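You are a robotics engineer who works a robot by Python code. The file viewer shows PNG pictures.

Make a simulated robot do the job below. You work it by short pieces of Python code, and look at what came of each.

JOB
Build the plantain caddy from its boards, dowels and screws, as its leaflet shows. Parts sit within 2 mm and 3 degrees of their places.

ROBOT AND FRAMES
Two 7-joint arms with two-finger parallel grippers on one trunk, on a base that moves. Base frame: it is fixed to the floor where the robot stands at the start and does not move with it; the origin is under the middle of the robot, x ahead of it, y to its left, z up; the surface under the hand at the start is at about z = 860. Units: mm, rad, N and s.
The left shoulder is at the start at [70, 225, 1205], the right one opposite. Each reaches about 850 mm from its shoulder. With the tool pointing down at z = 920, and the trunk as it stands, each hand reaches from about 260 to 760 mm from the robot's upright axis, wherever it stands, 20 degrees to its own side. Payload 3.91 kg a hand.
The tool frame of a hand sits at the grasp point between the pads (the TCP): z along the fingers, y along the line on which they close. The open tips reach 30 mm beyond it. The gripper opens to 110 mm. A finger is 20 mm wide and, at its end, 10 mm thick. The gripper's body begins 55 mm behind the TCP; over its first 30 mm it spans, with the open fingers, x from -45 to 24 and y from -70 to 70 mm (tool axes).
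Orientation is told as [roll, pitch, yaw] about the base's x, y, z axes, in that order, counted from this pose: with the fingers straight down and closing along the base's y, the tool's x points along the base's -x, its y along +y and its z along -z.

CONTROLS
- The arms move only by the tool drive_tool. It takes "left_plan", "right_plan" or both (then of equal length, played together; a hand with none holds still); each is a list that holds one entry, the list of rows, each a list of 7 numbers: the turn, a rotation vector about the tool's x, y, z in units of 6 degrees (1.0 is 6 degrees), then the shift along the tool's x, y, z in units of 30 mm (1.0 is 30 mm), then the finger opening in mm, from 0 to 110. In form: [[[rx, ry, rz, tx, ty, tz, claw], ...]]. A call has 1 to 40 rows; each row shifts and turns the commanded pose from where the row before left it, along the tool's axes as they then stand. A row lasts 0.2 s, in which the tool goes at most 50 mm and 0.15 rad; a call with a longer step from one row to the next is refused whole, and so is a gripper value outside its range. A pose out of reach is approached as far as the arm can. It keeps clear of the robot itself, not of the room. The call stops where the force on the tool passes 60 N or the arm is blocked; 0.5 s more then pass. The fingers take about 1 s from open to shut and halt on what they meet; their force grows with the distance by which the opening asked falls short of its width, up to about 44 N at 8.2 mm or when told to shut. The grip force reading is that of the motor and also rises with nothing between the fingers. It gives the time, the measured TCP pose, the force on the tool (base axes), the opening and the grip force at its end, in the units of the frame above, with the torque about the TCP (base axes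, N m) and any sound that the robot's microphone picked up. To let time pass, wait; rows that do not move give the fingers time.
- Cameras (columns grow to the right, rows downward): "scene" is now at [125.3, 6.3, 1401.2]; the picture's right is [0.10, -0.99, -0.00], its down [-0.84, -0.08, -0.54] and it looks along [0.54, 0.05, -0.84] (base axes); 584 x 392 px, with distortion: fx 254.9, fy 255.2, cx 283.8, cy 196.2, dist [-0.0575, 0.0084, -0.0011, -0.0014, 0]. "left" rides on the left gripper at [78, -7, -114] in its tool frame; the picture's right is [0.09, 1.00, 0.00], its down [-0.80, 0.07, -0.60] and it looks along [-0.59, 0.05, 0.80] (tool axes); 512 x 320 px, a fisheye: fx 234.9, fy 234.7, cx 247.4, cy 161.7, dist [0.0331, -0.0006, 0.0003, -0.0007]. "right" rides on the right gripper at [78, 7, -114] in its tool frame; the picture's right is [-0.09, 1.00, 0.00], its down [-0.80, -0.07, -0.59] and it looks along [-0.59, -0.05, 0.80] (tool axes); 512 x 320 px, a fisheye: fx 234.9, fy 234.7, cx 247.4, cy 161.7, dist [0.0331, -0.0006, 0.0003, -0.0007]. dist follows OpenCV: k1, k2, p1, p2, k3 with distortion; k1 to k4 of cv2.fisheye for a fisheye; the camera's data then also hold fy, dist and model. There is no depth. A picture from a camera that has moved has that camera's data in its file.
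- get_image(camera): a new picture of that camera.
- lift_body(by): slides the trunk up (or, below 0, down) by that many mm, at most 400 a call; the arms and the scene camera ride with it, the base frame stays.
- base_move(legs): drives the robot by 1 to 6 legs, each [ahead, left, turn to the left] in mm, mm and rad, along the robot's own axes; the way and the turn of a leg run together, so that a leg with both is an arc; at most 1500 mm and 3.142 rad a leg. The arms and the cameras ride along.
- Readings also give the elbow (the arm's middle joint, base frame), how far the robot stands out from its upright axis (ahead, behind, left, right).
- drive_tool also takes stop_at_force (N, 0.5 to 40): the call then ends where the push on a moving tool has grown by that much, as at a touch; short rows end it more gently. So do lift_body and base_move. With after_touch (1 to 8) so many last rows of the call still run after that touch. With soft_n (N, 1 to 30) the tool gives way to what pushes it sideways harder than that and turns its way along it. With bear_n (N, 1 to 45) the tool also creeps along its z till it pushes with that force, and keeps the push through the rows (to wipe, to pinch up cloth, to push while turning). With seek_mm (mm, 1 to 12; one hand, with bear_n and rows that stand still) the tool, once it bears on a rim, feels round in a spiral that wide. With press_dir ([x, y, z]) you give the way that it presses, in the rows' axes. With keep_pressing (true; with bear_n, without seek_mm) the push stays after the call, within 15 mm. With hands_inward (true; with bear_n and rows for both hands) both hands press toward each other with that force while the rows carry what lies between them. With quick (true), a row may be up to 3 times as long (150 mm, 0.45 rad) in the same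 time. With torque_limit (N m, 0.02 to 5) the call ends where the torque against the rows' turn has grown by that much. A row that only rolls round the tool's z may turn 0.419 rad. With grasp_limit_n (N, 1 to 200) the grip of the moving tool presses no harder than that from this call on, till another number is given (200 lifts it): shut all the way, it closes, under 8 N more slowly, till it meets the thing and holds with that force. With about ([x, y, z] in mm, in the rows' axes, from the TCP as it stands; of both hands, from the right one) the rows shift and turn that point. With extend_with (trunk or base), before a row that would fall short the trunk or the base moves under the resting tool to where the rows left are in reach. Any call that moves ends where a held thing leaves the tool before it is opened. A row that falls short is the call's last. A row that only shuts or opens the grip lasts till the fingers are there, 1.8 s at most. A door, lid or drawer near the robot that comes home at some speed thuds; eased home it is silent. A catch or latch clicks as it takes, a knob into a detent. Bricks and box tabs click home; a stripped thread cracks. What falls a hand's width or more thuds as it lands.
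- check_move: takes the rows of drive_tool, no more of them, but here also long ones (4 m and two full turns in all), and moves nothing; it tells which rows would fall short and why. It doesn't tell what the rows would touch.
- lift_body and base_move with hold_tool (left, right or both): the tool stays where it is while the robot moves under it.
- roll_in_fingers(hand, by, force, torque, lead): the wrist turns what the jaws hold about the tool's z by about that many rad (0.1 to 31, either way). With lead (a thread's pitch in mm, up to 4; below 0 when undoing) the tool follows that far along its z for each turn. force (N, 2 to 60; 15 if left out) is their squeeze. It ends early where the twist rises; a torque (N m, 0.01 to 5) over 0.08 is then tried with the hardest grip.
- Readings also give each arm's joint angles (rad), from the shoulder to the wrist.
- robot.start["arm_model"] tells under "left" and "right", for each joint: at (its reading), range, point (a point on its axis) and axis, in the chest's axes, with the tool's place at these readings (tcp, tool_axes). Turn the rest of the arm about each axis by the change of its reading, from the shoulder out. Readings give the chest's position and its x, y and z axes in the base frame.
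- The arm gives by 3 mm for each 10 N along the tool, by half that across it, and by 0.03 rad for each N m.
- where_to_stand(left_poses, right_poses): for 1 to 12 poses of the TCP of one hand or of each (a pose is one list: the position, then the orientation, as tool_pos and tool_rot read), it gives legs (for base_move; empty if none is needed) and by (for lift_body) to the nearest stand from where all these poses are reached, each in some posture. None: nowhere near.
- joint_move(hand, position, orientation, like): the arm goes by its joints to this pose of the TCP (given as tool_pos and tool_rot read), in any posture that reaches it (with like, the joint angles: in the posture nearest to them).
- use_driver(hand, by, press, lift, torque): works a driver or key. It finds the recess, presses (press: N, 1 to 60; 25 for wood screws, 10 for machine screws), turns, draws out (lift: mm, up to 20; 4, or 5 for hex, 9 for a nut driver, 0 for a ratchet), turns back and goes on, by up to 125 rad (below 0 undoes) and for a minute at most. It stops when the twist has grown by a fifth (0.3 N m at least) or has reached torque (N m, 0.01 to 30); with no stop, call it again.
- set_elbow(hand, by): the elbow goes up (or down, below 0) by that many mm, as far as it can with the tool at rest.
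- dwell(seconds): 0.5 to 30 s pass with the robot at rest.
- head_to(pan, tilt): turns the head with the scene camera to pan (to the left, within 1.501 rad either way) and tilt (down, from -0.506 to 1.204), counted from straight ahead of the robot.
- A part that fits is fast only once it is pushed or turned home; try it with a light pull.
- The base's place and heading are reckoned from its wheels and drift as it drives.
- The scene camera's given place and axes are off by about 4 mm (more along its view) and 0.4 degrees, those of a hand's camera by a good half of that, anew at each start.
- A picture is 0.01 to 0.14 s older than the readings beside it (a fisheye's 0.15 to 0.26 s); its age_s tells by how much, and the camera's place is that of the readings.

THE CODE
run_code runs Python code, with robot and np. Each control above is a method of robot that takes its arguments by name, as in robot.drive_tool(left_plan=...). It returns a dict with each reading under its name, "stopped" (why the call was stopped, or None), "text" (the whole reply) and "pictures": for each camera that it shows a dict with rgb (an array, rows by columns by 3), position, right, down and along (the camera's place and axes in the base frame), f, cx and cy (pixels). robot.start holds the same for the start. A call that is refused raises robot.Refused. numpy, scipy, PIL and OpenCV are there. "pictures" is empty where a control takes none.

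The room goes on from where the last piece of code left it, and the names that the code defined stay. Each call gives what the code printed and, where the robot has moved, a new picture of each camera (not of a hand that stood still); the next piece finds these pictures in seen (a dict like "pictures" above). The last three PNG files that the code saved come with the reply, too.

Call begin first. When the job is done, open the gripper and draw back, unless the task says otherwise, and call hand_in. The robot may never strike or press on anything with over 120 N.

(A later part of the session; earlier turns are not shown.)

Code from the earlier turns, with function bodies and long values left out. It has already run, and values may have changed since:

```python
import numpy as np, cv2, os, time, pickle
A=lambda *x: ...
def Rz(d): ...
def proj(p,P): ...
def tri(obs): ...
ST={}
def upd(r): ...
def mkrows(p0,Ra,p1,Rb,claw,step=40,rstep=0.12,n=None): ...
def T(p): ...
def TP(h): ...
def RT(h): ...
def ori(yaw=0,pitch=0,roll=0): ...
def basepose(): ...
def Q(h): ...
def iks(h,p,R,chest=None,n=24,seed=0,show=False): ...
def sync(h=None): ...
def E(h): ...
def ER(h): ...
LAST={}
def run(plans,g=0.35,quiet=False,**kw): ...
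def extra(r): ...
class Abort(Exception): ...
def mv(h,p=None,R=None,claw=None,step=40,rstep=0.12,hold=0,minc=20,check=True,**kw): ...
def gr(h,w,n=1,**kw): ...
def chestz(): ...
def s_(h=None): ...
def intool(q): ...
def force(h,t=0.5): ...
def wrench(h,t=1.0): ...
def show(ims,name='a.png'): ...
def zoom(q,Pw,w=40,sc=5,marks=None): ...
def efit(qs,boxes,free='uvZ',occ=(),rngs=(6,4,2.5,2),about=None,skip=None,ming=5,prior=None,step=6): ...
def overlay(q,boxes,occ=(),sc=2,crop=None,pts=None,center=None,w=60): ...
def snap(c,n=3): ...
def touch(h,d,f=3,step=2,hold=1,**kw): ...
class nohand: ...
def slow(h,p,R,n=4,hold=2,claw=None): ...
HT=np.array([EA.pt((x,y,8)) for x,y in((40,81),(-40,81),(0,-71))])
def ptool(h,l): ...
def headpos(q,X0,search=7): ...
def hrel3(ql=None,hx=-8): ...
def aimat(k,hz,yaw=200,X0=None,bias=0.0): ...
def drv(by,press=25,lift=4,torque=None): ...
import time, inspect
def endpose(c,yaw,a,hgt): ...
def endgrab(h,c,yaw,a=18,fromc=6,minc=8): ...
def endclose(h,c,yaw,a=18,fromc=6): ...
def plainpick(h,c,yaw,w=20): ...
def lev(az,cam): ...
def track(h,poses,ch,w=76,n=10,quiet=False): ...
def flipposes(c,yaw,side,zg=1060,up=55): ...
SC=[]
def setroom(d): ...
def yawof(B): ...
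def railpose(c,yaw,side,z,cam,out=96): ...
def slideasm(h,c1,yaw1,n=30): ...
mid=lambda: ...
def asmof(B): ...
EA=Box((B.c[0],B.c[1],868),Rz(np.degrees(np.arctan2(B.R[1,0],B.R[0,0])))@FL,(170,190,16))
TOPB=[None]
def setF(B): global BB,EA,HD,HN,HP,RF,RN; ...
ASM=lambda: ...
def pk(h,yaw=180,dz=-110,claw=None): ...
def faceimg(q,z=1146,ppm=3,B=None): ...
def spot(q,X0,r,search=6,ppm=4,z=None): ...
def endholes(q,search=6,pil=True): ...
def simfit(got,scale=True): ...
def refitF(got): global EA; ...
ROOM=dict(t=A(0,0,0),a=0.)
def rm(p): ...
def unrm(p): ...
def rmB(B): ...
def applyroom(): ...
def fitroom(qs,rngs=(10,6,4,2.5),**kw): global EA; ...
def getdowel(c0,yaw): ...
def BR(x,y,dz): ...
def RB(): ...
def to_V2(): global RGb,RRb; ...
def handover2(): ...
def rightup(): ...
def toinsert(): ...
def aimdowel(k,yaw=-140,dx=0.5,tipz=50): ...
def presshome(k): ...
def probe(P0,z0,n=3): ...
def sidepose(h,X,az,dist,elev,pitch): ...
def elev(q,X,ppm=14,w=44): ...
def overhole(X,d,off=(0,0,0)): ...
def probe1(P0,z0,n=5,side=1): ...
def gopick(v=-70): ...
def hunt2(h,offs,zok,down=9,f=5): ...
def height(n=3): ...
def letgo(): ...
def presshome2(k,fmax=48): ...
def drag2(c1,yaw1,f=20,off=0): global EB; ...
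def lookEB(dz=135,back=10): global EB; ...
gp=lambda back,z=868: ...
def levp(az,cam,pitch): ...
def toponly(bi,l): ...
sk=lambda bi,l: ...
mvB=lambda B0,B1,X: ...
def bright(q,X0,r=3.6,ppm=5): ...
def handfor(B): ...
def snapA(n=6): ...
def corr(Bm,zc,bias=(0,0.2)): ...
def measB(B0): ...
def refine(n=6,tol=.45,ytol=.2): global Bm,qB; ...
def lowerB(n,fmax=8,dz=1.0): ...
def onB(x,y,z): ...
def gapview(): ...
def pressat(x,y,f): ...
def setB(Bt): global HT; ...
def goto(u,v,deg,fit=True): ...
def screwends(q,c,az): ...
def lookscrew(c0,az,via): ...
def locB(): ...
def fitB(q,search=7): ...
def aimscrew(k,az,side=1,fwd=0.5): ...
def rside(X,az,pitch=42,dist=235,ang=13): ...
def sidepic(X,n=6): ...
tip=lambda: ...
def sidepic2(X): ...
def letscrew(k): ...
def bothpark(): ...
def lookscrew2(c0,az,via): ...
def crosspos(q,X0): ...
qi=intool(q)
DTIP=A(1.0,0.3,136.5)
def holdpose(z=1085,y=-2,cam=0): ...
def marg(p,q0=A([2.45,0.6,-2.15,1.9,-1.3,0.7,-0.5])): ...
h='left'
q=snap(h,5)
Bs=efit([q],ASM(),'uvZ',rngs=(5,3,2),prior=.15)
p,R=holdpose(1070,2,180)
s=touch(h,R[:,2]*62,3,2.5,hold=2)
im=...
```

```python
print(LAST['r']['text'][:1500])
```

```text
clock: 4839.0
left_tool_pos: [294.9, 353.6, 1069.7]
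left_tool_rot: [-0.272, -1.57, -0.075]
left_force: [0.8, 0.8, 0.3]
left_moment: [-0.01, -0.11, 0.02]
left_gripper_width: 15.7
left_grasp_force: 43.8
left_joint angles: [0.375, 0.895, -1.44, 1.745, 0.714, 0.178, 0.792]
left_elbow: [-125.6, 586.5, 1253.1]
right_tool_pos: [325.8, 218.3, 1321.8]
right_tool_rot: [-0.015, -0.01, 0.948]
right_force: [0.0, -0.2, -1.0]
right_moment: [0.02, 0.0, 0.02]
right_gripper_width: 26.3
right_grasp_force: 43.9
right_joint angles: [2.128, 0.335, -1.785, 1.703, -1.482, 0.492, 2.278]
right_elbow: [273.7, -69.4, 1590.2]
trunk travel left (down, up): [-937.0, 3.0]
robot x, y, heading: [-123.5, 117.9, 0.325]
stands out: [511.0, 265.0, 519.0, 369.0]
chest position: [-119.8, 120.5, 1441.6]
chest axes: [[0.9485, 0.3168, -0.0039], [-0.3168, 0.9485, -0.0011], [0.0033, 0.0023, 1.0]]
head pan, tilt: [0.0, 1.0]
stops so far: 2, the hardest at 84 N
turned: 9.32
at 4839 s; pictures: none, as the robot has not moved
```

```python
def curyaw(): x=ER('right')[:,0]; return float(np.degrees(np.arctan2(-x[1],-x[0])))
def backto(k,hz,yaw=190):
    h='right'; q7=Q(h)[6]; y=curyaw(); ytrue=yaw+(-0.24-q7)*57.3; y=y+360*np.round((ytrue-y)/360)
    tp=ptool(h,DTIP); z=max(tp[2],1162+hz+10); slow(h,A(tp[0],tp[1],z)-ori(y)@DTIP,ori(y),n=3,hold=1)
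    n=int(np.ceil(abs(yaw-y)/80))
    for i in range(1,n+1): R=ori(y+(yaw-y)*i/n); mv(h,A(tp[0],tp[1],z)-R@DTIP,R,rstep=.14,check=False)
def again(k,hz,press=25):
    backto(k,hz)
    with nohand(): X,im=aimat(k,hz,yaw=190)
    r=drv(90,press=press); return r,im,(TP('right')+RT('right')@DTIP)[2]-1162-1.5
r,im,hz=again(1,21.5); print(hz); show([im])
```

```text
head [ 374.7  127.9 1183.5] [-0.2  0.5  0. ] 0.81
turned: 11.746 | stopped: the bit has found no recess | tip [ 376.4  129.5 1178.4] lean 0.8 w 26.3 | L [ 376.5  265.2 1069.4] [-0.8 -1.   2.1] [-0.05 -0.15  0.27]
14.906352829404113
at 4914 s; pictures: scene, right, left, a.png
```

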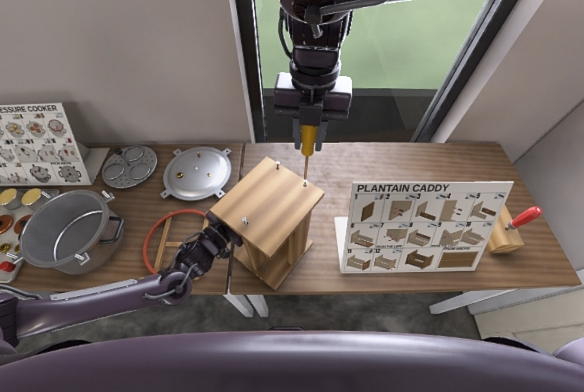

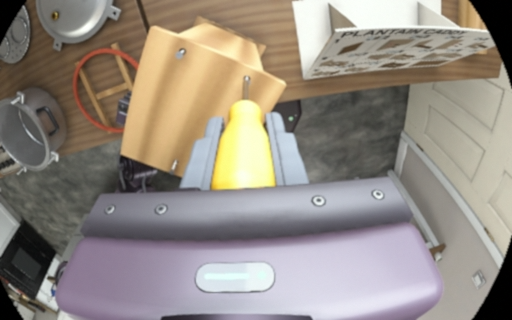

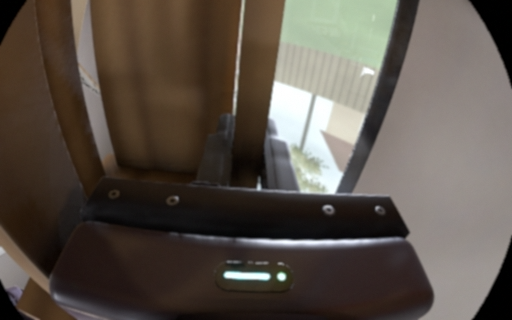

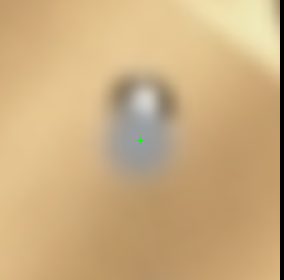

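```python
TOT={1:21.07}
def loop(k,n):
    ims=[]
    for i in range(n):
        hz=max(0.0,24-TOT.get(k,0)*1.8/6.283); print('hz %.1f'%hz,end=' ')
        r,im,z=again(k,hz); TOT[k]=TOT.get(k,0)+float(r.get('turned',0) or 0); ims.append(im)
        if r['stopped'] and 'recess' not in r['stopped'] and 'slid' not in r['stopped']: break
    print(TOT); return ims
show(loop(1,2))
```

```text
hz 18.0 head [ 375.   127.5 1180. ] [0.1 0.1 0. ] 0.83
turned: 16.005 | tip [ 374.   128.2 1175.6] lean 0.4 w 26.3 | L [ 376.4  265.4 1069.5] [-0.3 -0.5  1.1] [-0.04 -0.23  0.32]
hz 13.4 head [ 374.2  127.7 1175.4] [-0.6  0.3  0. ] 0.81
turned: 16.162 | tip [ 372.5  126.2 1170.8] lean 0.1 w 26.3 | L [ 376.4  265.5 1069.6] [-0.6 -0.7  0.3] [0.19 0.19 0.02]
{1: 53.237}
at 5044 s; pictures: scene, right, left, a.png
```

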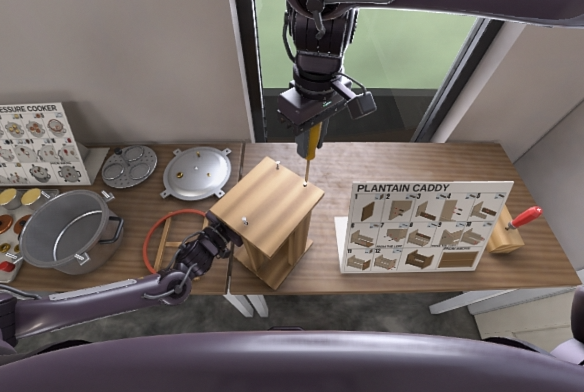

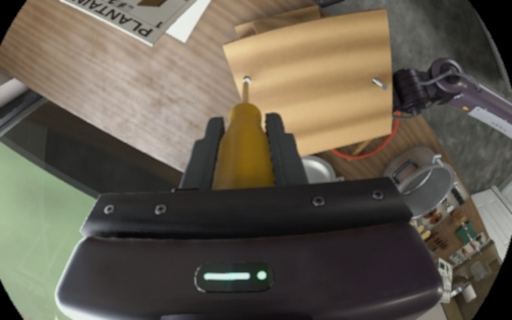

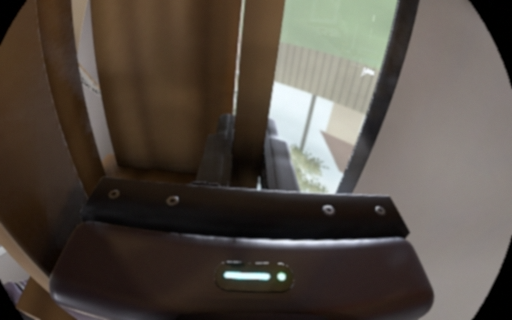

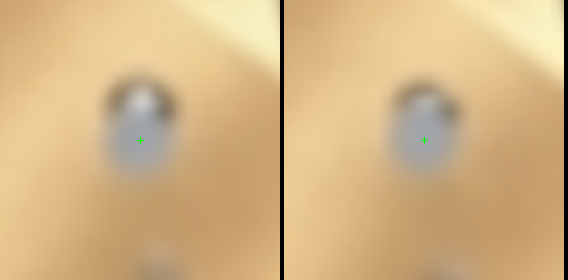

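```python
def again(k,hz,by=90,press=25):
    backto(k,hz)
    with nohand(): X,im=aimat(k,hz,yaw=190)
    r=drv(by,press=press); return r,im
def loop(k,n):
    ims=[]
    for i in range(n):
        t=TOT.get(k,0); hz=max(0.0,24-t*1.8/6.283); by=90 if t>68 else min(90,74-t); print('hz %.1f by %.0f'%(hz,by),end=' ')
        r,im=again(k,hz,by); TOT[k]=t+float(r.get('turned',0) or 0); ims.append(im)
        if r['stopped'] and 'recess' not in r['stopped'] and 'slid' not in r['stopped']: break
    print(TOT); return ims
show(loop(1,2))
```

```text
hz 8.7 by 21 head [ 375.   127.8 1170.7] [0.1 0.4 0. ] 0.78
turned: 11.414 | tip [ 371.4  126.6 1167.6] lean 0.4 w 26.3 | L [ 376.5  265.4 1069.6] [ 0.6 -0.1  0.5] [ 0.04  0.04 -0.01]
hz 5.5 by 9 head [ 374.9  128.7 1167.5] [0.  1.2 0. ] 0.78
turned: 9.32 | tip [ 375.   128.4 1162.6] lean 0.5 w 26.3 | L [ 376.4  265.4 1069.5] [-0.5 -0.1 -0.5] [-0.01 -0.15  0.04]
{1: 73.971}
at 5152 s; pictures: scene, right, left, a.png
```

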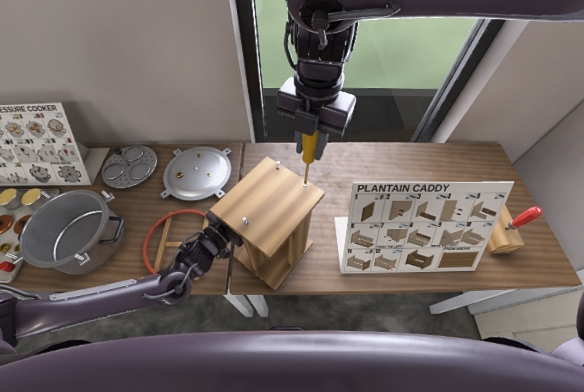

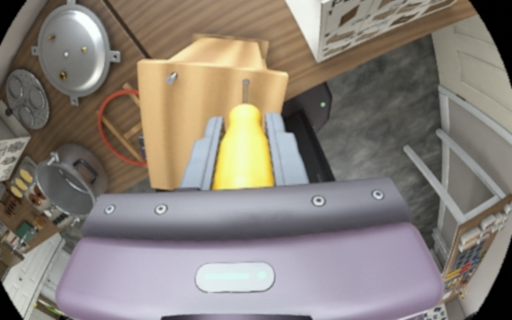

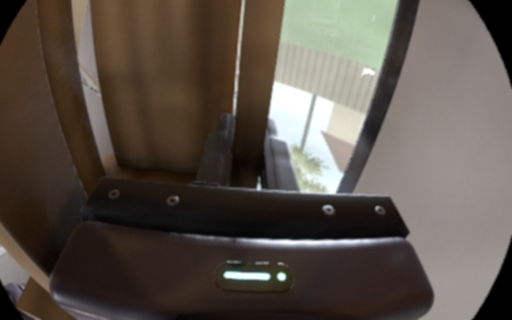

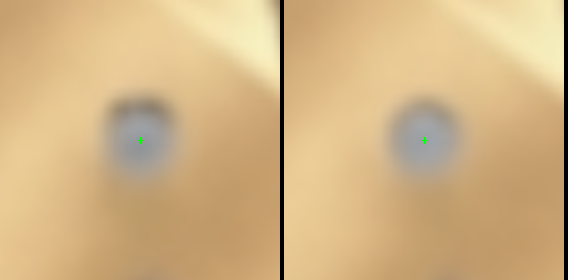

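```python
show(loop(1,1))
```

```text
hz 2.8 by 90 head [ 374.2  128.2 1164.8] [-0.7  0.8  0. ] 0.68
turned: 9.721 | stopped: the twist has grown | tip [ 376.3  127.8 1157.2] lean 0.3 w 26.8 | L [ 376.5  265.4 1069.7] [0.9 0.8 0.6] [-0.07 -0.1   0.08]
{1: 83.69200000000001}
at 5199 s; pictures: scene, right, left, a.png
```

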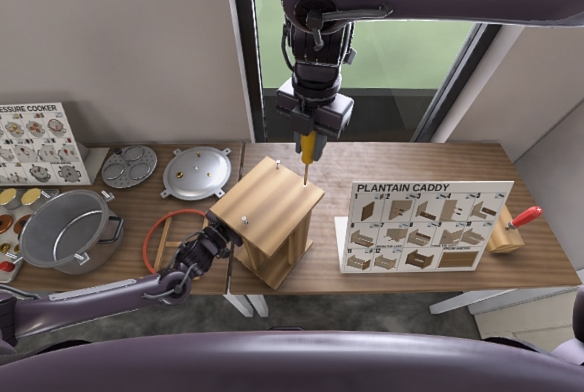

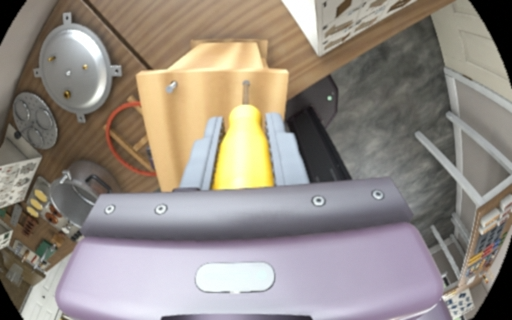

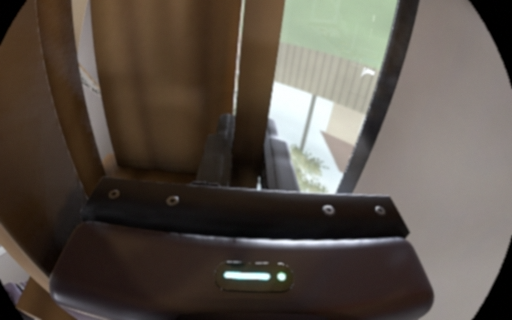

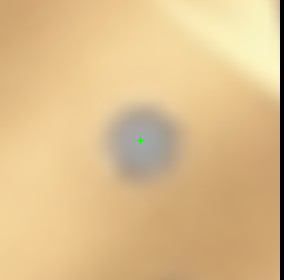

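```python
def nextscrew(done,k):
    h='right'; s_(h); slow(h,E(h)+A(0,0,8),ER(h),n=4,hold=1); backto(done,34); SC.remove(done); setB(TOPB[0])
    with nohand(): mv(h,HT[k]+A(0,0,24+20)-ori(190)@DTIP,ori(190),hold=2,minc=8)
nextscrew(1,0); show(loop(0,3))
```

```text
R [ 374.9  128.8 1293.7] rpy [ -0.1   0.3 151.4] F [-1.6 -1.8 10. ] M [-0.23  0.34  0.07] w 26.8 g 43.5 q [ 2.11  0.33 -1.85  1.71 -1.4   0.48  0.34] (-1, 'asm/driver')
hz 24.0 by 74 head [ 420.7  191.6 1186. ] [ 0.  -1.4  0. ] 0.88
turned: 2.269 | stopped: the bit has slid off the head | tip [ 424.4  198.1 1176.6] lean 1.4 w 26.5 | L [ 376.4  265.5 1069.6] [0.7 0.6 0.6] [-0.29 -0.51 -0.19]
hz 23.3 by 72 head [ 421.   195.1 1185.3] [0.3 2.  0. ] 0.8
Traceback (most recent call last):
  File "code407", line 4, in <module>
    nextscrew(1,0); show(loop(0,3))
                         ~~~~^^^^^
  File "code405", line 9, in loop
    r,im=again(k,hz,by); TOT[k]=t+float(r.get('turned',0) or 0); ims.append(im)
         ~~~~~^^^^^^^^^
  File "code405", line 4, in again
    r=drv(by,press=press); return r,im
  File "code251", line 3, in drv
    r=upd(robot.use_driver(hand='right',by=by,press=press,lift=lift,**kw)); sync('right'); LAST['r']=r
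          ~~~~~~~~~~~~~~~~^^^^^^^^^^^^^^^^^^^^^^^^^^^^^^^^^^^^^^^^^^^^^^^
Refused: the controller broke the call off; the robot may have moved
at 5308 s; pictures: scene, right, left
```

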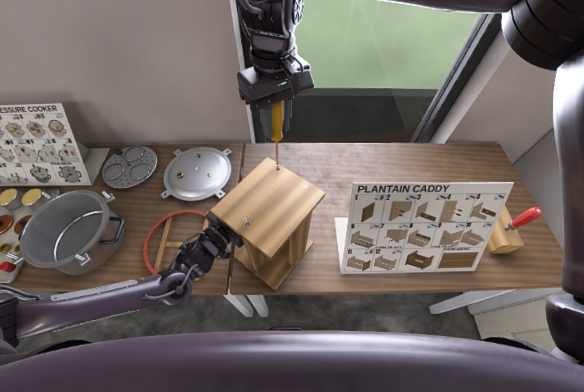

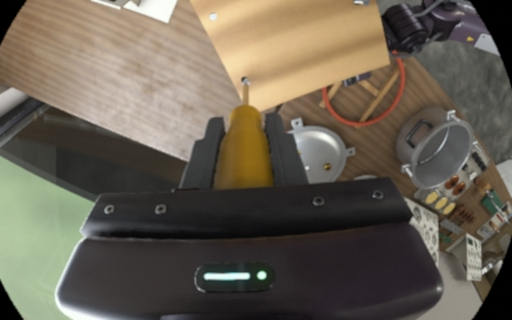

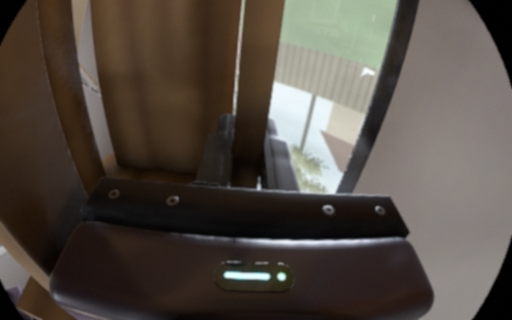

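```python
r=upd(robot.dwell(seconds=0.6)); sync(); s_(); print(extra(r),ptool('right',DTIP),chestz()); print([l for l in r['text'].split('\n') if 'stop' in l])
show([zoom(snap('scene',4),HT[0]+A(0,0,15),20,9),zoom(snap('right',4),HT[0]+A(0,0,15),24,8)])
```

```text
L [ 376.   265.6 1069.7] rpy [-86.3 -90.   51.3] F [1.1 2.  0.3] M [-0.04 -0.1   0.  ] w 15.7 g 44.4 q [ 0.37  0.89 -1.44  1.74  0.72  0.18  0.79] (0, 'asm/fing')
R [ 418.3  193.5 1311.7] rpy [ 0.4  0.4 35.4] F [ 0.5  1.3 -0.7] M [0.06 0.   0.01] w 26.5 g 43.9 q [ 2.06  0.06 -1.85  1.3  -1.47  0.54  2.21] (-1, 'asm/driver')
 [ 416.02  193.41 1175.22] 1444.3
['stops so far: 2, the hardest at 84 N']
at 5309 s; pictures: scene, left, a.png
```

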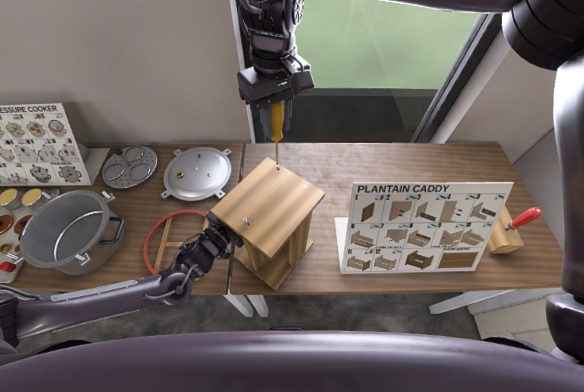

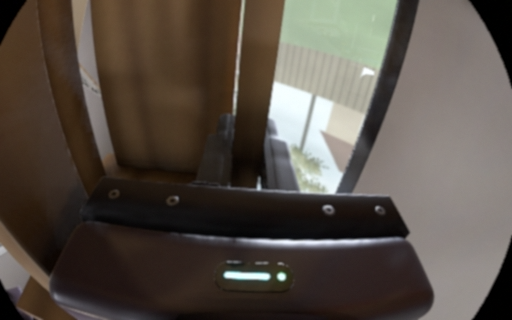

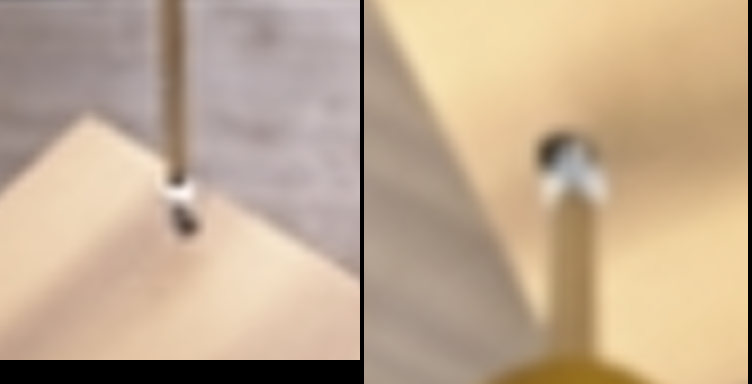

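```python
h='right'; k=0; slow(h,E(h)+A(0,0,10),ER(h),n=4,hold=1); obs=[]; ims=[]
for yaw in (40,115,190):
    backto(0,28,yaw); R=ori(yaw); 
    with nohand(): mv(h,HT[0]+A(0,0,45)-R[:,0]*5-R@DTIP,R,hold=4,minc=-5)
    q=snap(h,5); X,sc=headpos(q,HT[0]+A(0,0,16)); obs.append((q,proj(q,X)[0])); ims.append(zoom(q,X,16,9,[X,HT[0]])); print(X,sc)
print(tri(obs),HT[0]); show(ims)
```

```text
[ 419.11  195.36 1178.  ] 0.8983390927314758
[ 418.97  193.8  1178.  ] 0.8487731218338013
[ 419.87  193.56 1178.  ] 0.8363804221153259
(array([ 419.27,  194.31, 1177.41]), [0.95, 0.42, 0.74]) [ 420.63  193.07 1162.  ]
at 5322 s; pictures: scene, right, left, a.png
```

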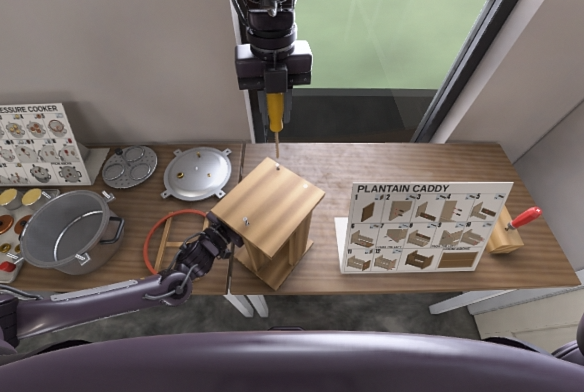

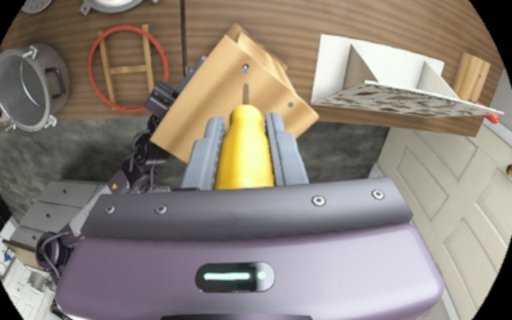

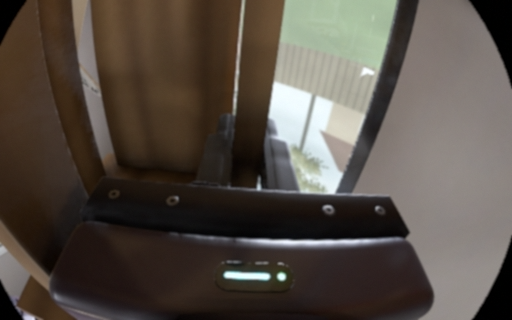

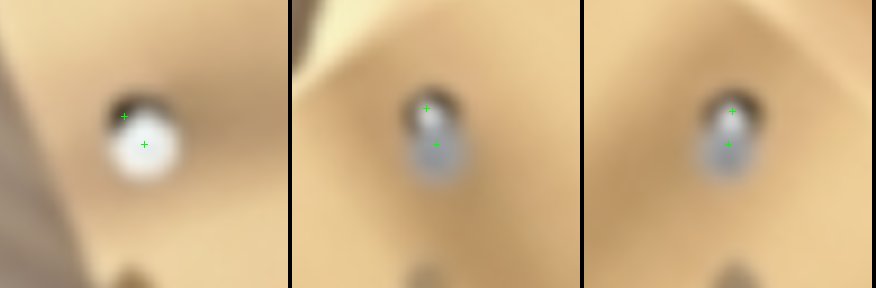

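```python
def tiprow(q):
    im=q['rgb'].astype(np.float32); sat=(im[...,0]-im[...,2])/(im[...,0]+im[...,2]+1); s=cv2.resize(sat[72:100,236:256],None,fx=6,fy=6,interpolation=cv2.INTER_CUBIC); return s
qn=snap('right',8); qn=intool(qn)
show([zoom(qi,(0,0,125),22,11,[(x,0,136.3) for x in(-4,0,4)]),zoom(qn,(0,0,125),22,11,[(x,0,136.3) for x in(-4,0,4)])])
```

```text
at 5322 s; pictures: a.png
```

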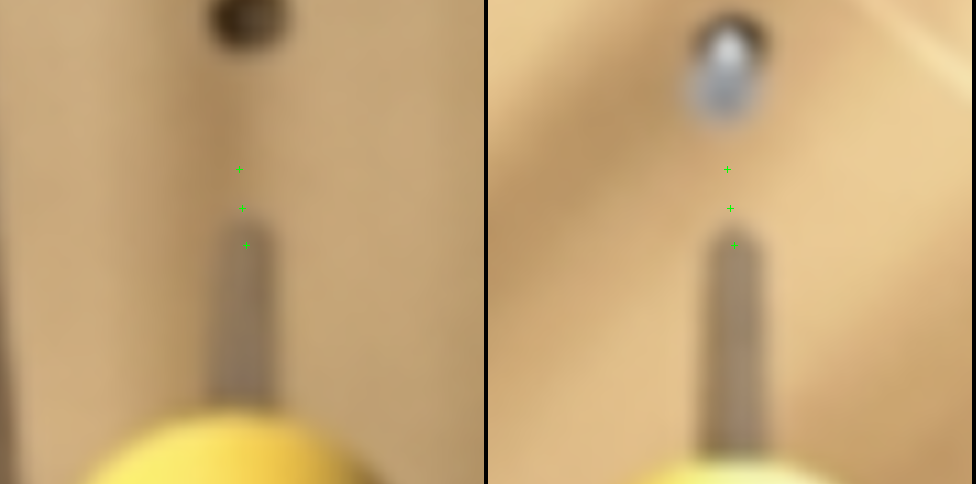

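```python
TOT[0]=33.0
def loop(k,n):
    ims=[]
    for i in range(n):
        t=TOT.get(k,0); hz=max(0.0,24-t*1.8/6.283); by=20 if t>68 else min(18,74-t); print('hz %.1f by %.0f'%(hz,by),end=' ')
        r,im=again(k,hz,by); TOT[k]=t+float(r.get('turned',0) or 0); ims.append(im)
        if r['stopped'] and 'recess' not in r['stopped'] and 'slid' not in r['stopped']: break
    print(TOT); return ims
show(loop(0,2))
```

```text
hz 14.5 by 18 head [ 418.1  193.9 1176.5] [-2.5  0.8  0. ] 0.84
turned: 1.92 | tip [ 417.1  193.4 1179.1] lean 0.4 w 26.5 | L [ 375.   264.9 1069.7] [-0.4  0.6 -0.1] [-0.39 -0.55 -0.06]
hz 14.0 by 18 head [ 418.7  193.8 1176. ] [-2.   0.7  0. ] 0.83
turned: 15.952 | tip [ 416.4  192.6 1173.8] lean 0.4 w 26.5 | L [ 376.5  266.  1070.8] [ 1.1 -0.3 -9.8] [ 0.01 -0.09 -0.01]
{1: 83.69200000000001, 0: 50.872}
at 5452 s; pictures: scene, right, left, a.png
```

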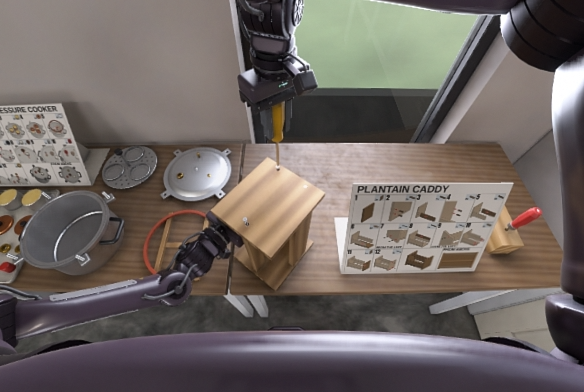

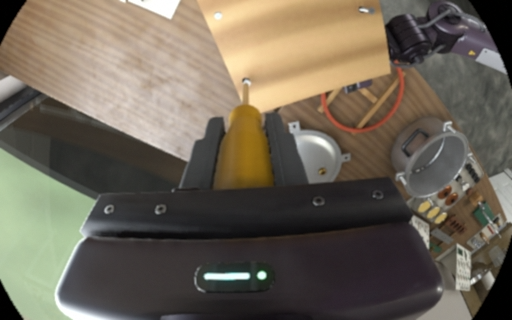

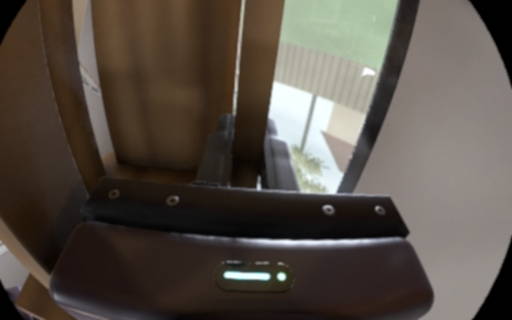

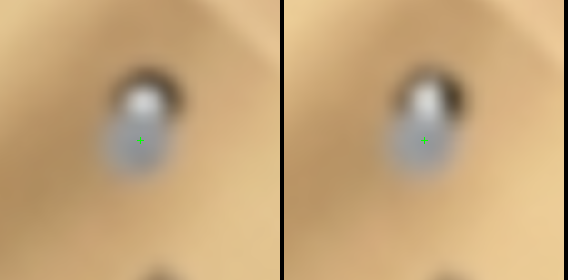

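```python
sync('left'); 
def relaxL():
    for i in range(4):
        f=force('left',.5)
        if np.linalg.norm(f-A(0,0,1))<3: break
        d=(f-A(0,0,1))*A(.15,.15,.25); run({'left':mkrows(E('left'),ER('left'),E('left')+d,ER('left'),0,n=1)+[[0,0,0,0,0,0,0]]*2},g=0)
    print('L',f.round(1),TP('left').round(1))
relaxL(); TOT[0]=43.0; show(loop(0,2))
```

```text
L [0.8 0.6 0.9] [ 376.2  266.3 1070.7]
hz 11.7 by 18 head [ 419.1  193.2 1173.7] [-1.6  0.1  0. ] 0.81
turned: 1.92 | stopped: the bit has found no recess | tip [ 424.   193.9 1165.7] lean 0.6 w 26.5 | L [ 376.5  265.9 1078.6] [  0.6   1.3 -11.7] [ 0.54 -0.34 -0.04]
hz 11.1 by 18 head [ 416.4  192.7 1173.1] [-4.2 -0.4  0. ] 0.85
turned: 2.793 | stopped: the bit has found no recess | tip [ 427.   192.6 1166.8] lean 1.5 w 26.5 | L [ 375.7  265.5 1088.4] [  1.3   0.5 -20.8] [ 0.92 -0.24  0.1 ]
{1: 83.69200000000001, 0: 47.713}
at 5533 s; pictures: scene, right, left, a.png
```

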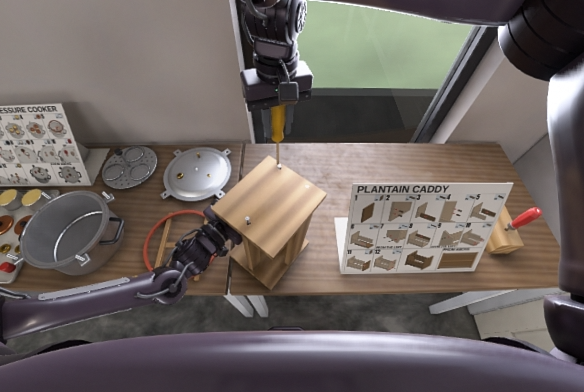

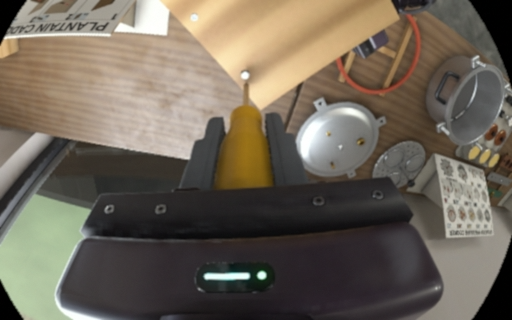

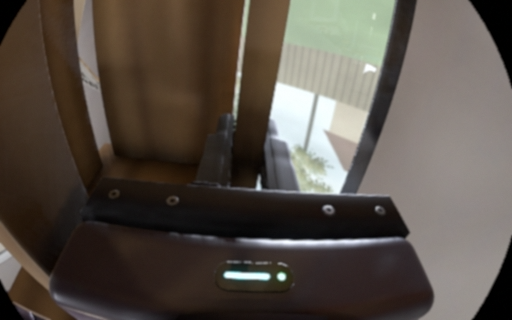

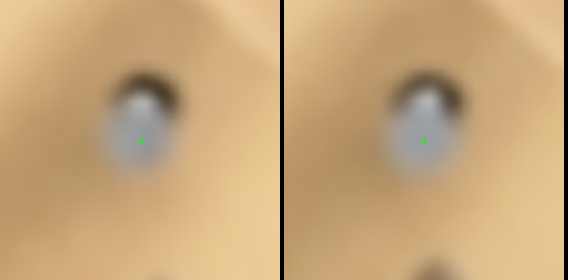

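```python
r=upd(robot.dwell(seconds=0.6)); sync(); s_(); print(chestz(),ST['trunk travel left (down, up)'])
qs0=snap('scene',3)
slow('right',E('right')+A(0,0,35),ER('right'),n=6,hold=2); print(wrench('left',.6),chestz())
for i in range(14):
    f=force('left',.5); print('%.1f'%TP('left')[2],f.round(1),T(ST['left_moment']).round(2),'%.1f'%chestz())
    if f[2]>-2: break
    run({'left':mkrows(E('left'),ER('left'),E('left')+A(0,0,-2),ER('left'),0,n=1)+[[0,0,0,0,0,0,0]]*2},g=0)
s_(); qs=snap('scene',3); show([overlay(q_,ASM(),center=EA.c+A(0,0,150),w=80,sc=3.5) for q_ in(qs0,qs)])
```

```text
L [ 375.9  265.5 1088.5] rpy [ 59.2 -88.1 -94.1] F [  0.    0.  -20.2] M [ 1.07 -0.2   0.08] w 15.7 g 43.9 q [ 0.39  0.94 -1.43  1.82  0.69  0.13  0.75] (0, 'asm/fing')
R [ 424.4  190.7 1303.2] rpy [ 0.2 -1.9 20. ] F [-0.2 -0.6  4. ] M [-0.01  0.02 -0.04] w 26.5 g 44.4 q [ 2.01  0.1  -1.79  1.33 -1.48  0.44  2.5 ] (0, 'asm/driver')
1446.8 [-941.0, -1.0]
(array([ -0.13,   0.66, -14.6 ]), array([ 0.86, -0.47,  0.02])) 1445.3
1090.2 [ -0.1   0.  -14.8] [ 0.87 -0.43 -0.01] 1445.3
1088.7 [  0.    2.5 -12.2] [ 0.69 -0.38 -0.05] 1443.9
1087.4 [  1.1   1.  -10.8] [ 0.52 -0.52  0.09] 1443.9
1086.5 [  0.4   2.7 -10.5] [ 0.53 -0.51  0.09] 1443.9
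1084.2 [ 1.   2.8 -8.9] [ 0.43 -0.51  0.07] 1443.9
1082.6 [ 0.8  3.  -7.8] [ 0.32 -0.53  0.1 ] 1444.0
1082.0 [ 0.7  2.9 -6.6] [ 0.13 -0.5   0.09] 1445.1
1080.3 [ 1.1  2.2 -5.9] [-0.12 -0.45  0.05] 1445.1
1079.7 [ 2.3  6.7 -0.7] [ 0.18  0.28 -0.06] 1445.1
L [ 376.5  267.2 1079.7] rpy [-162.9  -89.5  128.1] F [ 2.3  6.7 -0.7] M [ 0.18  0.28 -0.06] w 15.7 g 44.4 q [ 0.37  0.9  -1.42  1.76  0.71  0.18  0.79] (0, 'asm/fing')
R [ 424.3  192.2 1336.7] rpy [ 0.2 -1.8 20. ] F [ 0.4 -0.3 -1.7] M [-0.01 -0.01 -0.02] w 26.5 g 44.1 q [ 2.18  0.06 -1.94  1.33 -1.39  0.64  2.51] (10, 'asm/driver')
at 5546 s; pictures: scene, right, left, a.png
```

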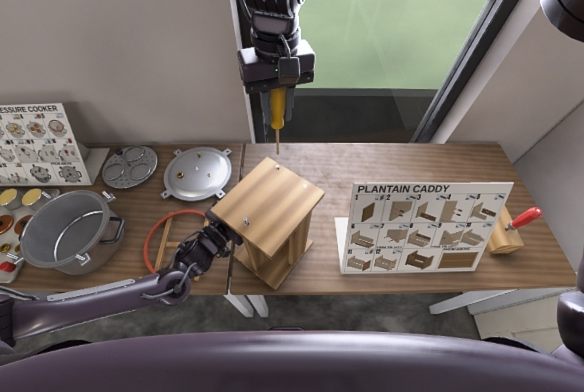

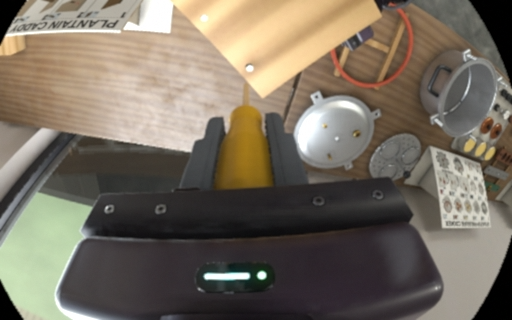

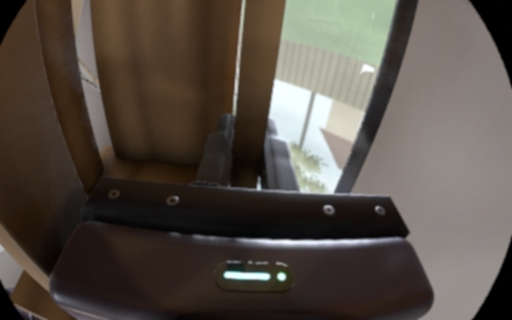

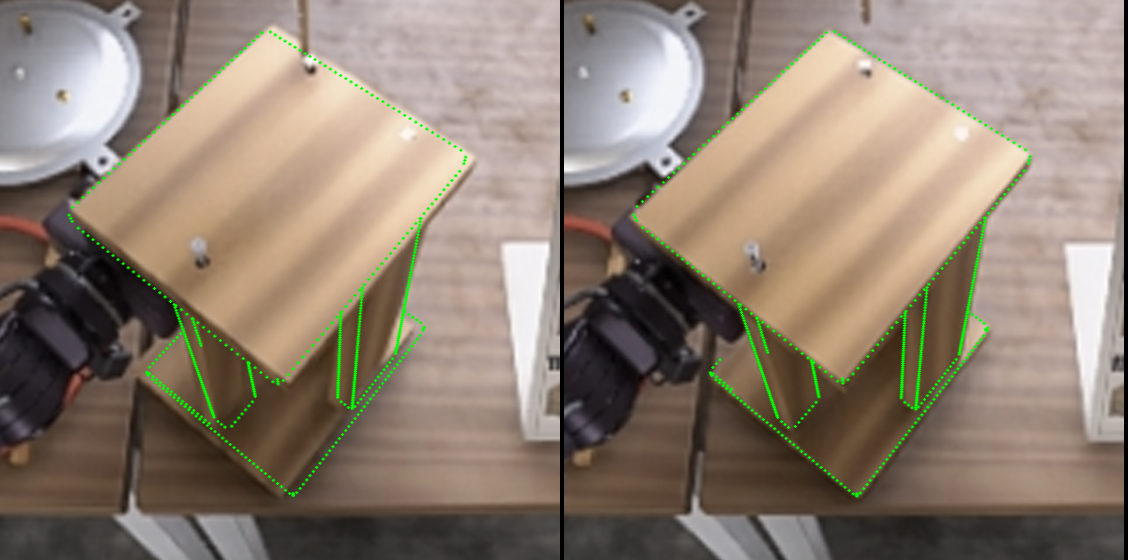

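```python
gr('left',24,2); sync('left'); p,R=holdpose(1055,2,180); q=snap('left',4); Bs=efit([q],ASM(),'uvZ',rngs=(5,3,2),prior=.3); setB(Bs[-1]); p,R=holdpose(1055,2,180); slow('left',p,R,n=6,hold=3); gr('left',13,3); s_('left')
def again(k,hz,by=90,press=25):
    backto(k,hz); z0=TP('left')[2]
    if abs(z0-1055)>4: sync('left'); slow('left',A(*E('left')[:2],1055),ER('left'),n=5,hold=2)
    with nohand(): X,im=aimat(k,hz,yaw=190)
    print('  Lz %.1f %.1f chest %.1f'%(z0,TP('left')[2],chestz()),end=' ')
    r=drv(by,press=press); print('  chest %.1f'%chestz()); return r,im
TOT[0]=45; show(loop(0,1))
```

```text
fit shift [0.83 1.19 0.  ] turn deg [0.   0.   0.84] n 109 med px 0.44
L [ 374.3  266.1 1052.8] rpy [  2.6 -89.5 -37.2] F [2.3 3.7 0.6] M [ 0.03  0.1  -0.26] w 15.9 g 13.7 q [ 0.34  0.86 -1.42  1.68  0.71  0.21  0.79] (0, 'asm/fing')
hz 11.1 by 18 head [ 420.1  195.1 1173.1] [-1.5 -0.4  0. ] 0.85
  Lz 1052.8 1052.8 chest 1444.7 Traceback (most recent call last):
  File "code414", line 8, in <module>
    TOT[0]=45; show(loop(0,1))
                    ~~~~^^^^^
  File "code411", line 6, in loop
    r,im=again(k,hz,by); TOT[k]=t+float(r.get('turned',0) or 0); ims.append(im)
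         ~~~~~^^^^^^^^^
  File "code414", line 7, in again
    r=drv(by,press=press); print('  chest %.1f'%chestz()); return r,im
  File "code251", line 3, in drv
    r=upd(robot.use_driver(hand='right',by=by,press=press,lift=lift,**kw)); sync('right'); LAST['r']=r
          ~~~~~~~~~~~~~~~~^^^^^^^^^^^^^^^^^^^^^^^^^^^^^^^^^^^^^^^^^^^^^^^
Refused: the controller broke the call off; the robot may have moved
at 5615 s; pictures: scene, right, left
```

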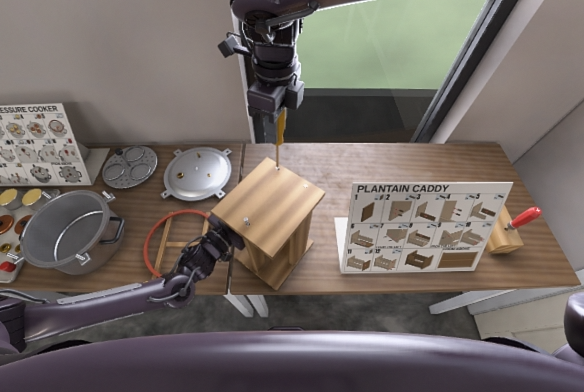

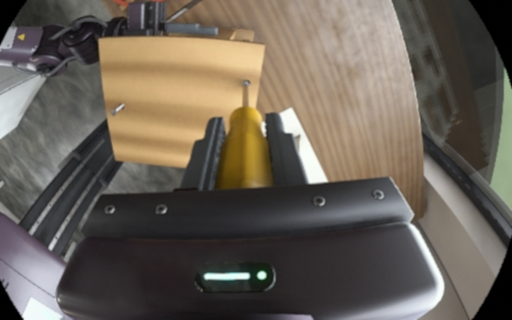

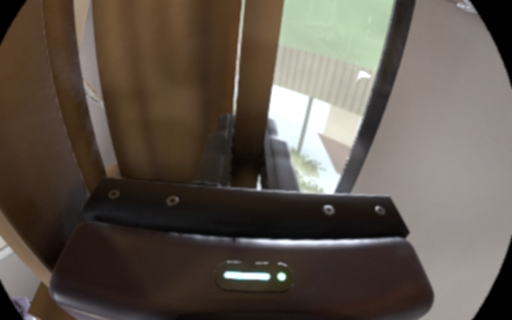

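```python
print(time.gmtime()[3:6]); r=upd(robot.dwell(seconds=0.6)); sync(); s_(); print(extra(r),ptool('right',DTIP),chestz())
def headheight(k,guess):
    h='right'; obs=[]; ims=[]; slow(h,E(h)+A(0,0,10),ER(h),n=4,hold=1)
    for yaw in (260,120,190):
        backto(k,guess+15,yaw); R=ori(yaw)
        with nohand(): mv(h,HT[k]+A(0,0,guess+25)-R[:,0]*8-R@DTIP,R,hold=4,minc=-5)
        q=snap(h,5); X,sc=headpos(q,HT[k]+A(0,0,guess)); obs.append((q,proj(q,X)[0])); ims.append(zoom(q,X,16,9,[X,HT[k]]))
    print(tri(obs),HT[k]); return ims
show(headheight(0,7))
```

```text
(10, 30, 13)
L [ 374.7  265.8 1054.6] rpy [ -2.1 -89.6 -32.4] F [-0.5 -0.5  2.2] M [-0.02 -0.01  0.01] w 15.9 g 13.8 q [ 0.34  0.86 -1.42  1.69  0.72  0.2   0.79] (0, 'asm/fing')
R [ 417.8  194.5 1301.6] rpy [   0.4    1.7 -111. ] F [-0.1  0.4 -0.5] M [0.11 0.07 0.03] w 26.5 g 44.1 q [ 2.28  0.02 -2.17  1.47 -1.02  0.74 -1.26] (-1, 'asm/driver')
 [ 420.78  198.8  1165.2 ] 1445.6
(array([ 419.32,  194.43, 1170.79]), [0.07, 0.71, 0.7]) [ 421.57  195.46 1162.  ]
at 5631 s; pictures: scene, right, a.png
```

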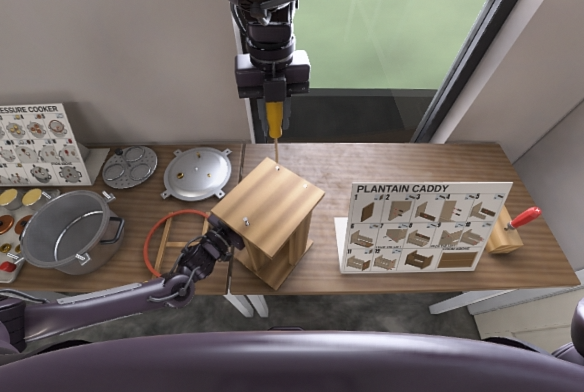

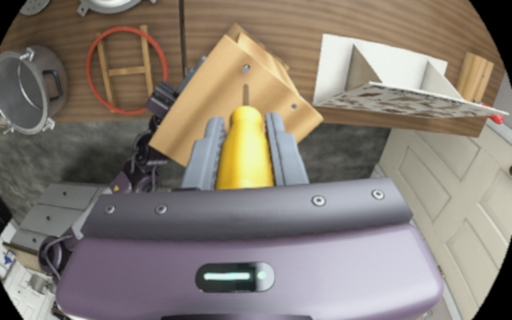

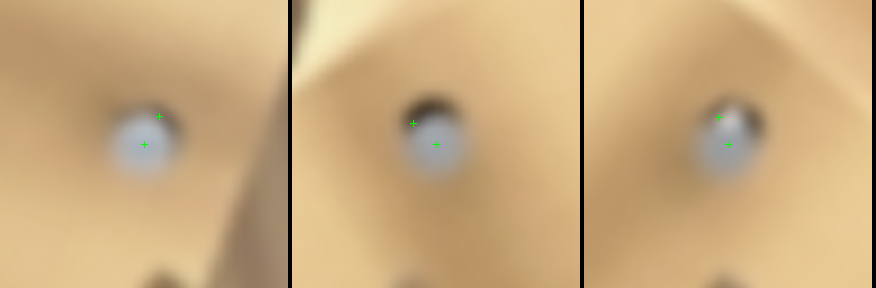

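```python
import time, inspect
TOT[0]=54
print(Q('right'), TP('right'), TP('left'), chestz())
def again2(k,by):
    t=TOT.get(k,0); hz=max(0.0,24-t*1.8/6.283)
    try:
        r,im=again(k,hz,by); TOT[k]=t+float(r.get('turned',0) or 0); print(TOT); return r,im
    except robot.Refused as e:
        print('REFUSED',e); upd(robot.dwell(seconds=0.5)); sync('right'); print(TP('right'),TP('left'),chestz()); return None,None
r,im=again2(0,10)
if im is not None: show([im])
```

```text
[ 2.4  -0.04 -2.25  1.46 -0.94  0.89 -0.18] [ 411.91  195.03 1329.7 ] [ 373.58  265.25 1053.9 ] 1444.7
head [ 419.   194.1 1170.5] [-2.6 -1.4  0. ] 0.82
  Lz 1054.0 1054.0 chest 1444.7 REFUSED the controller broke the call off; the robot may have moved
[ 420.13  193.25 1300.8 ] [ 374.6   265.18 1057.2 ] 1443.8
at 5689 s; pictures: scene, right, left
```

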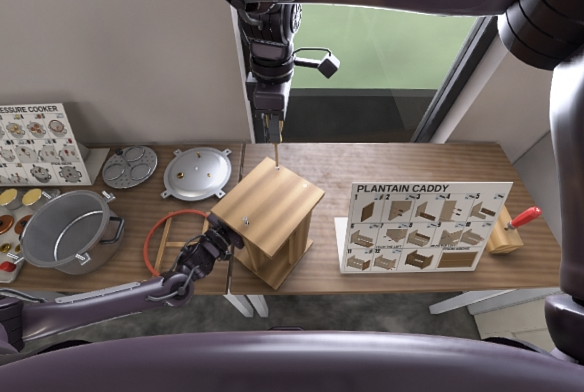

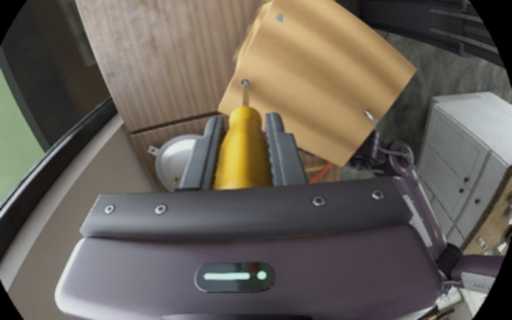

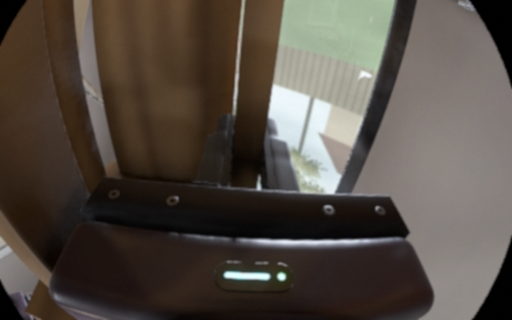

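```python
print(force('right',.5), Q('right'), ptool('right',DTIP), curyaw())
slow('right',E('right')+A(0,0,12),ER('right'),n=6,hold=2)
print(force('right',.5), Q('right'), ptool('right',DTIP), curyaw())
ims=headheight(0,6); show(ims)
```

```text
[-0.62  0.79  1.2 ] [ 2.06  0.04 -1.9   1.3  -1.43  0.55  1.34] [ 419.16  191.21 1164.31] 86.47082551766879
[ 0.35 -0.61 -0.2 ] [ 2.2   0.01 -2.05  1.34 -1.28  0.71  1.41] [ 419.16  191.21 1176.31] 86.47082551766879
(array([ 419.89,  194.71, 1169.84]), [0.32, 0.5, 0.2]) [ 421.57  195.46 1162.  ]
at 5712 s; pictures: scene, right, a.png
```

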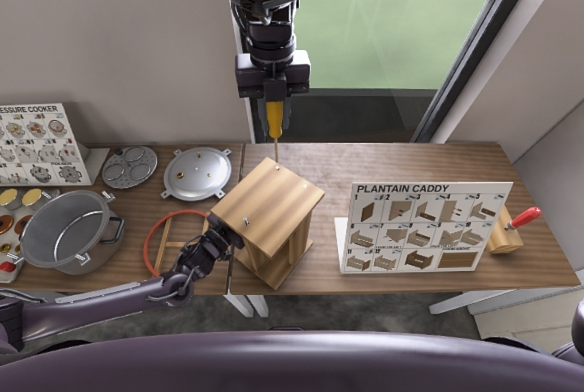

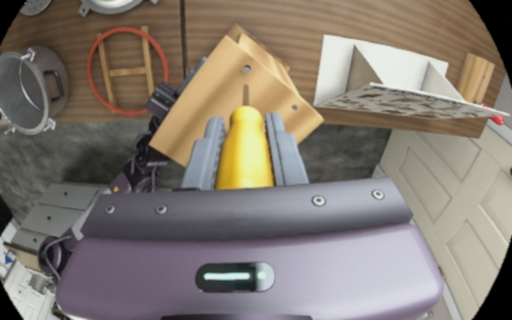

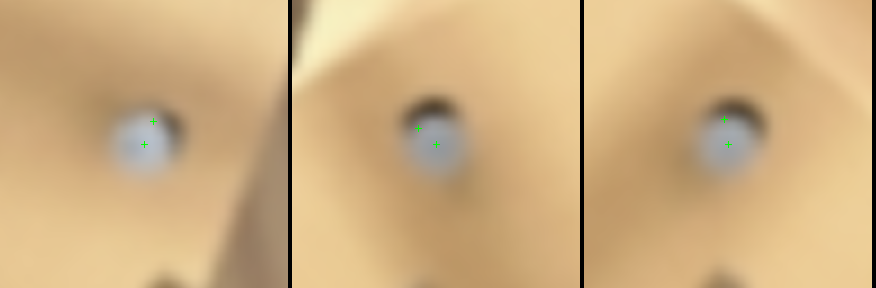

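```python
print(basepose(), ROOM)
def tocur(p,R,cand):
    b=basepose(); c=A(cand[0],cand[1],0); Rc=Rz(cand[2]); Rb=Rz(b[2])
    return A(b[0],b[1],0)+Rb@Rc.T@(A(p)-c), Rb@Rc.T@R
b=basepose(); Rb=Rz(b[2])
for x in (300,350,400,450,500,550):
    row=[]
    for y in (-200,-100,-50,0,50,100):
        p=A(b[0],b[1],0)+Rb@A(x,y,1302)
        s=iks('right',p,Rb@ori(170),1444,n=6)
        row.append((round(float(s[0][0]),2), round(float(s[0][1][4]),2)) if s else None)
    print(x,row)
for k in (0,1,2): print(k,(Rb.T@(HT[k]-A(b[0],b[1],0))).round())
```

```text
[-88.75 145.94   3.62] {'t': array([9.98, 5.76, 0.  ]), 'a': 3.4607498435972617}
Traceback (most recent call last):
  File "code420", line 10, in <module>
    s=iks('right',p,Rb@ori(170),1444,n=6)
TypeError: cannot unpack non-iterable int object
at 5712 s; pictures: none, as the robot has not moved
```

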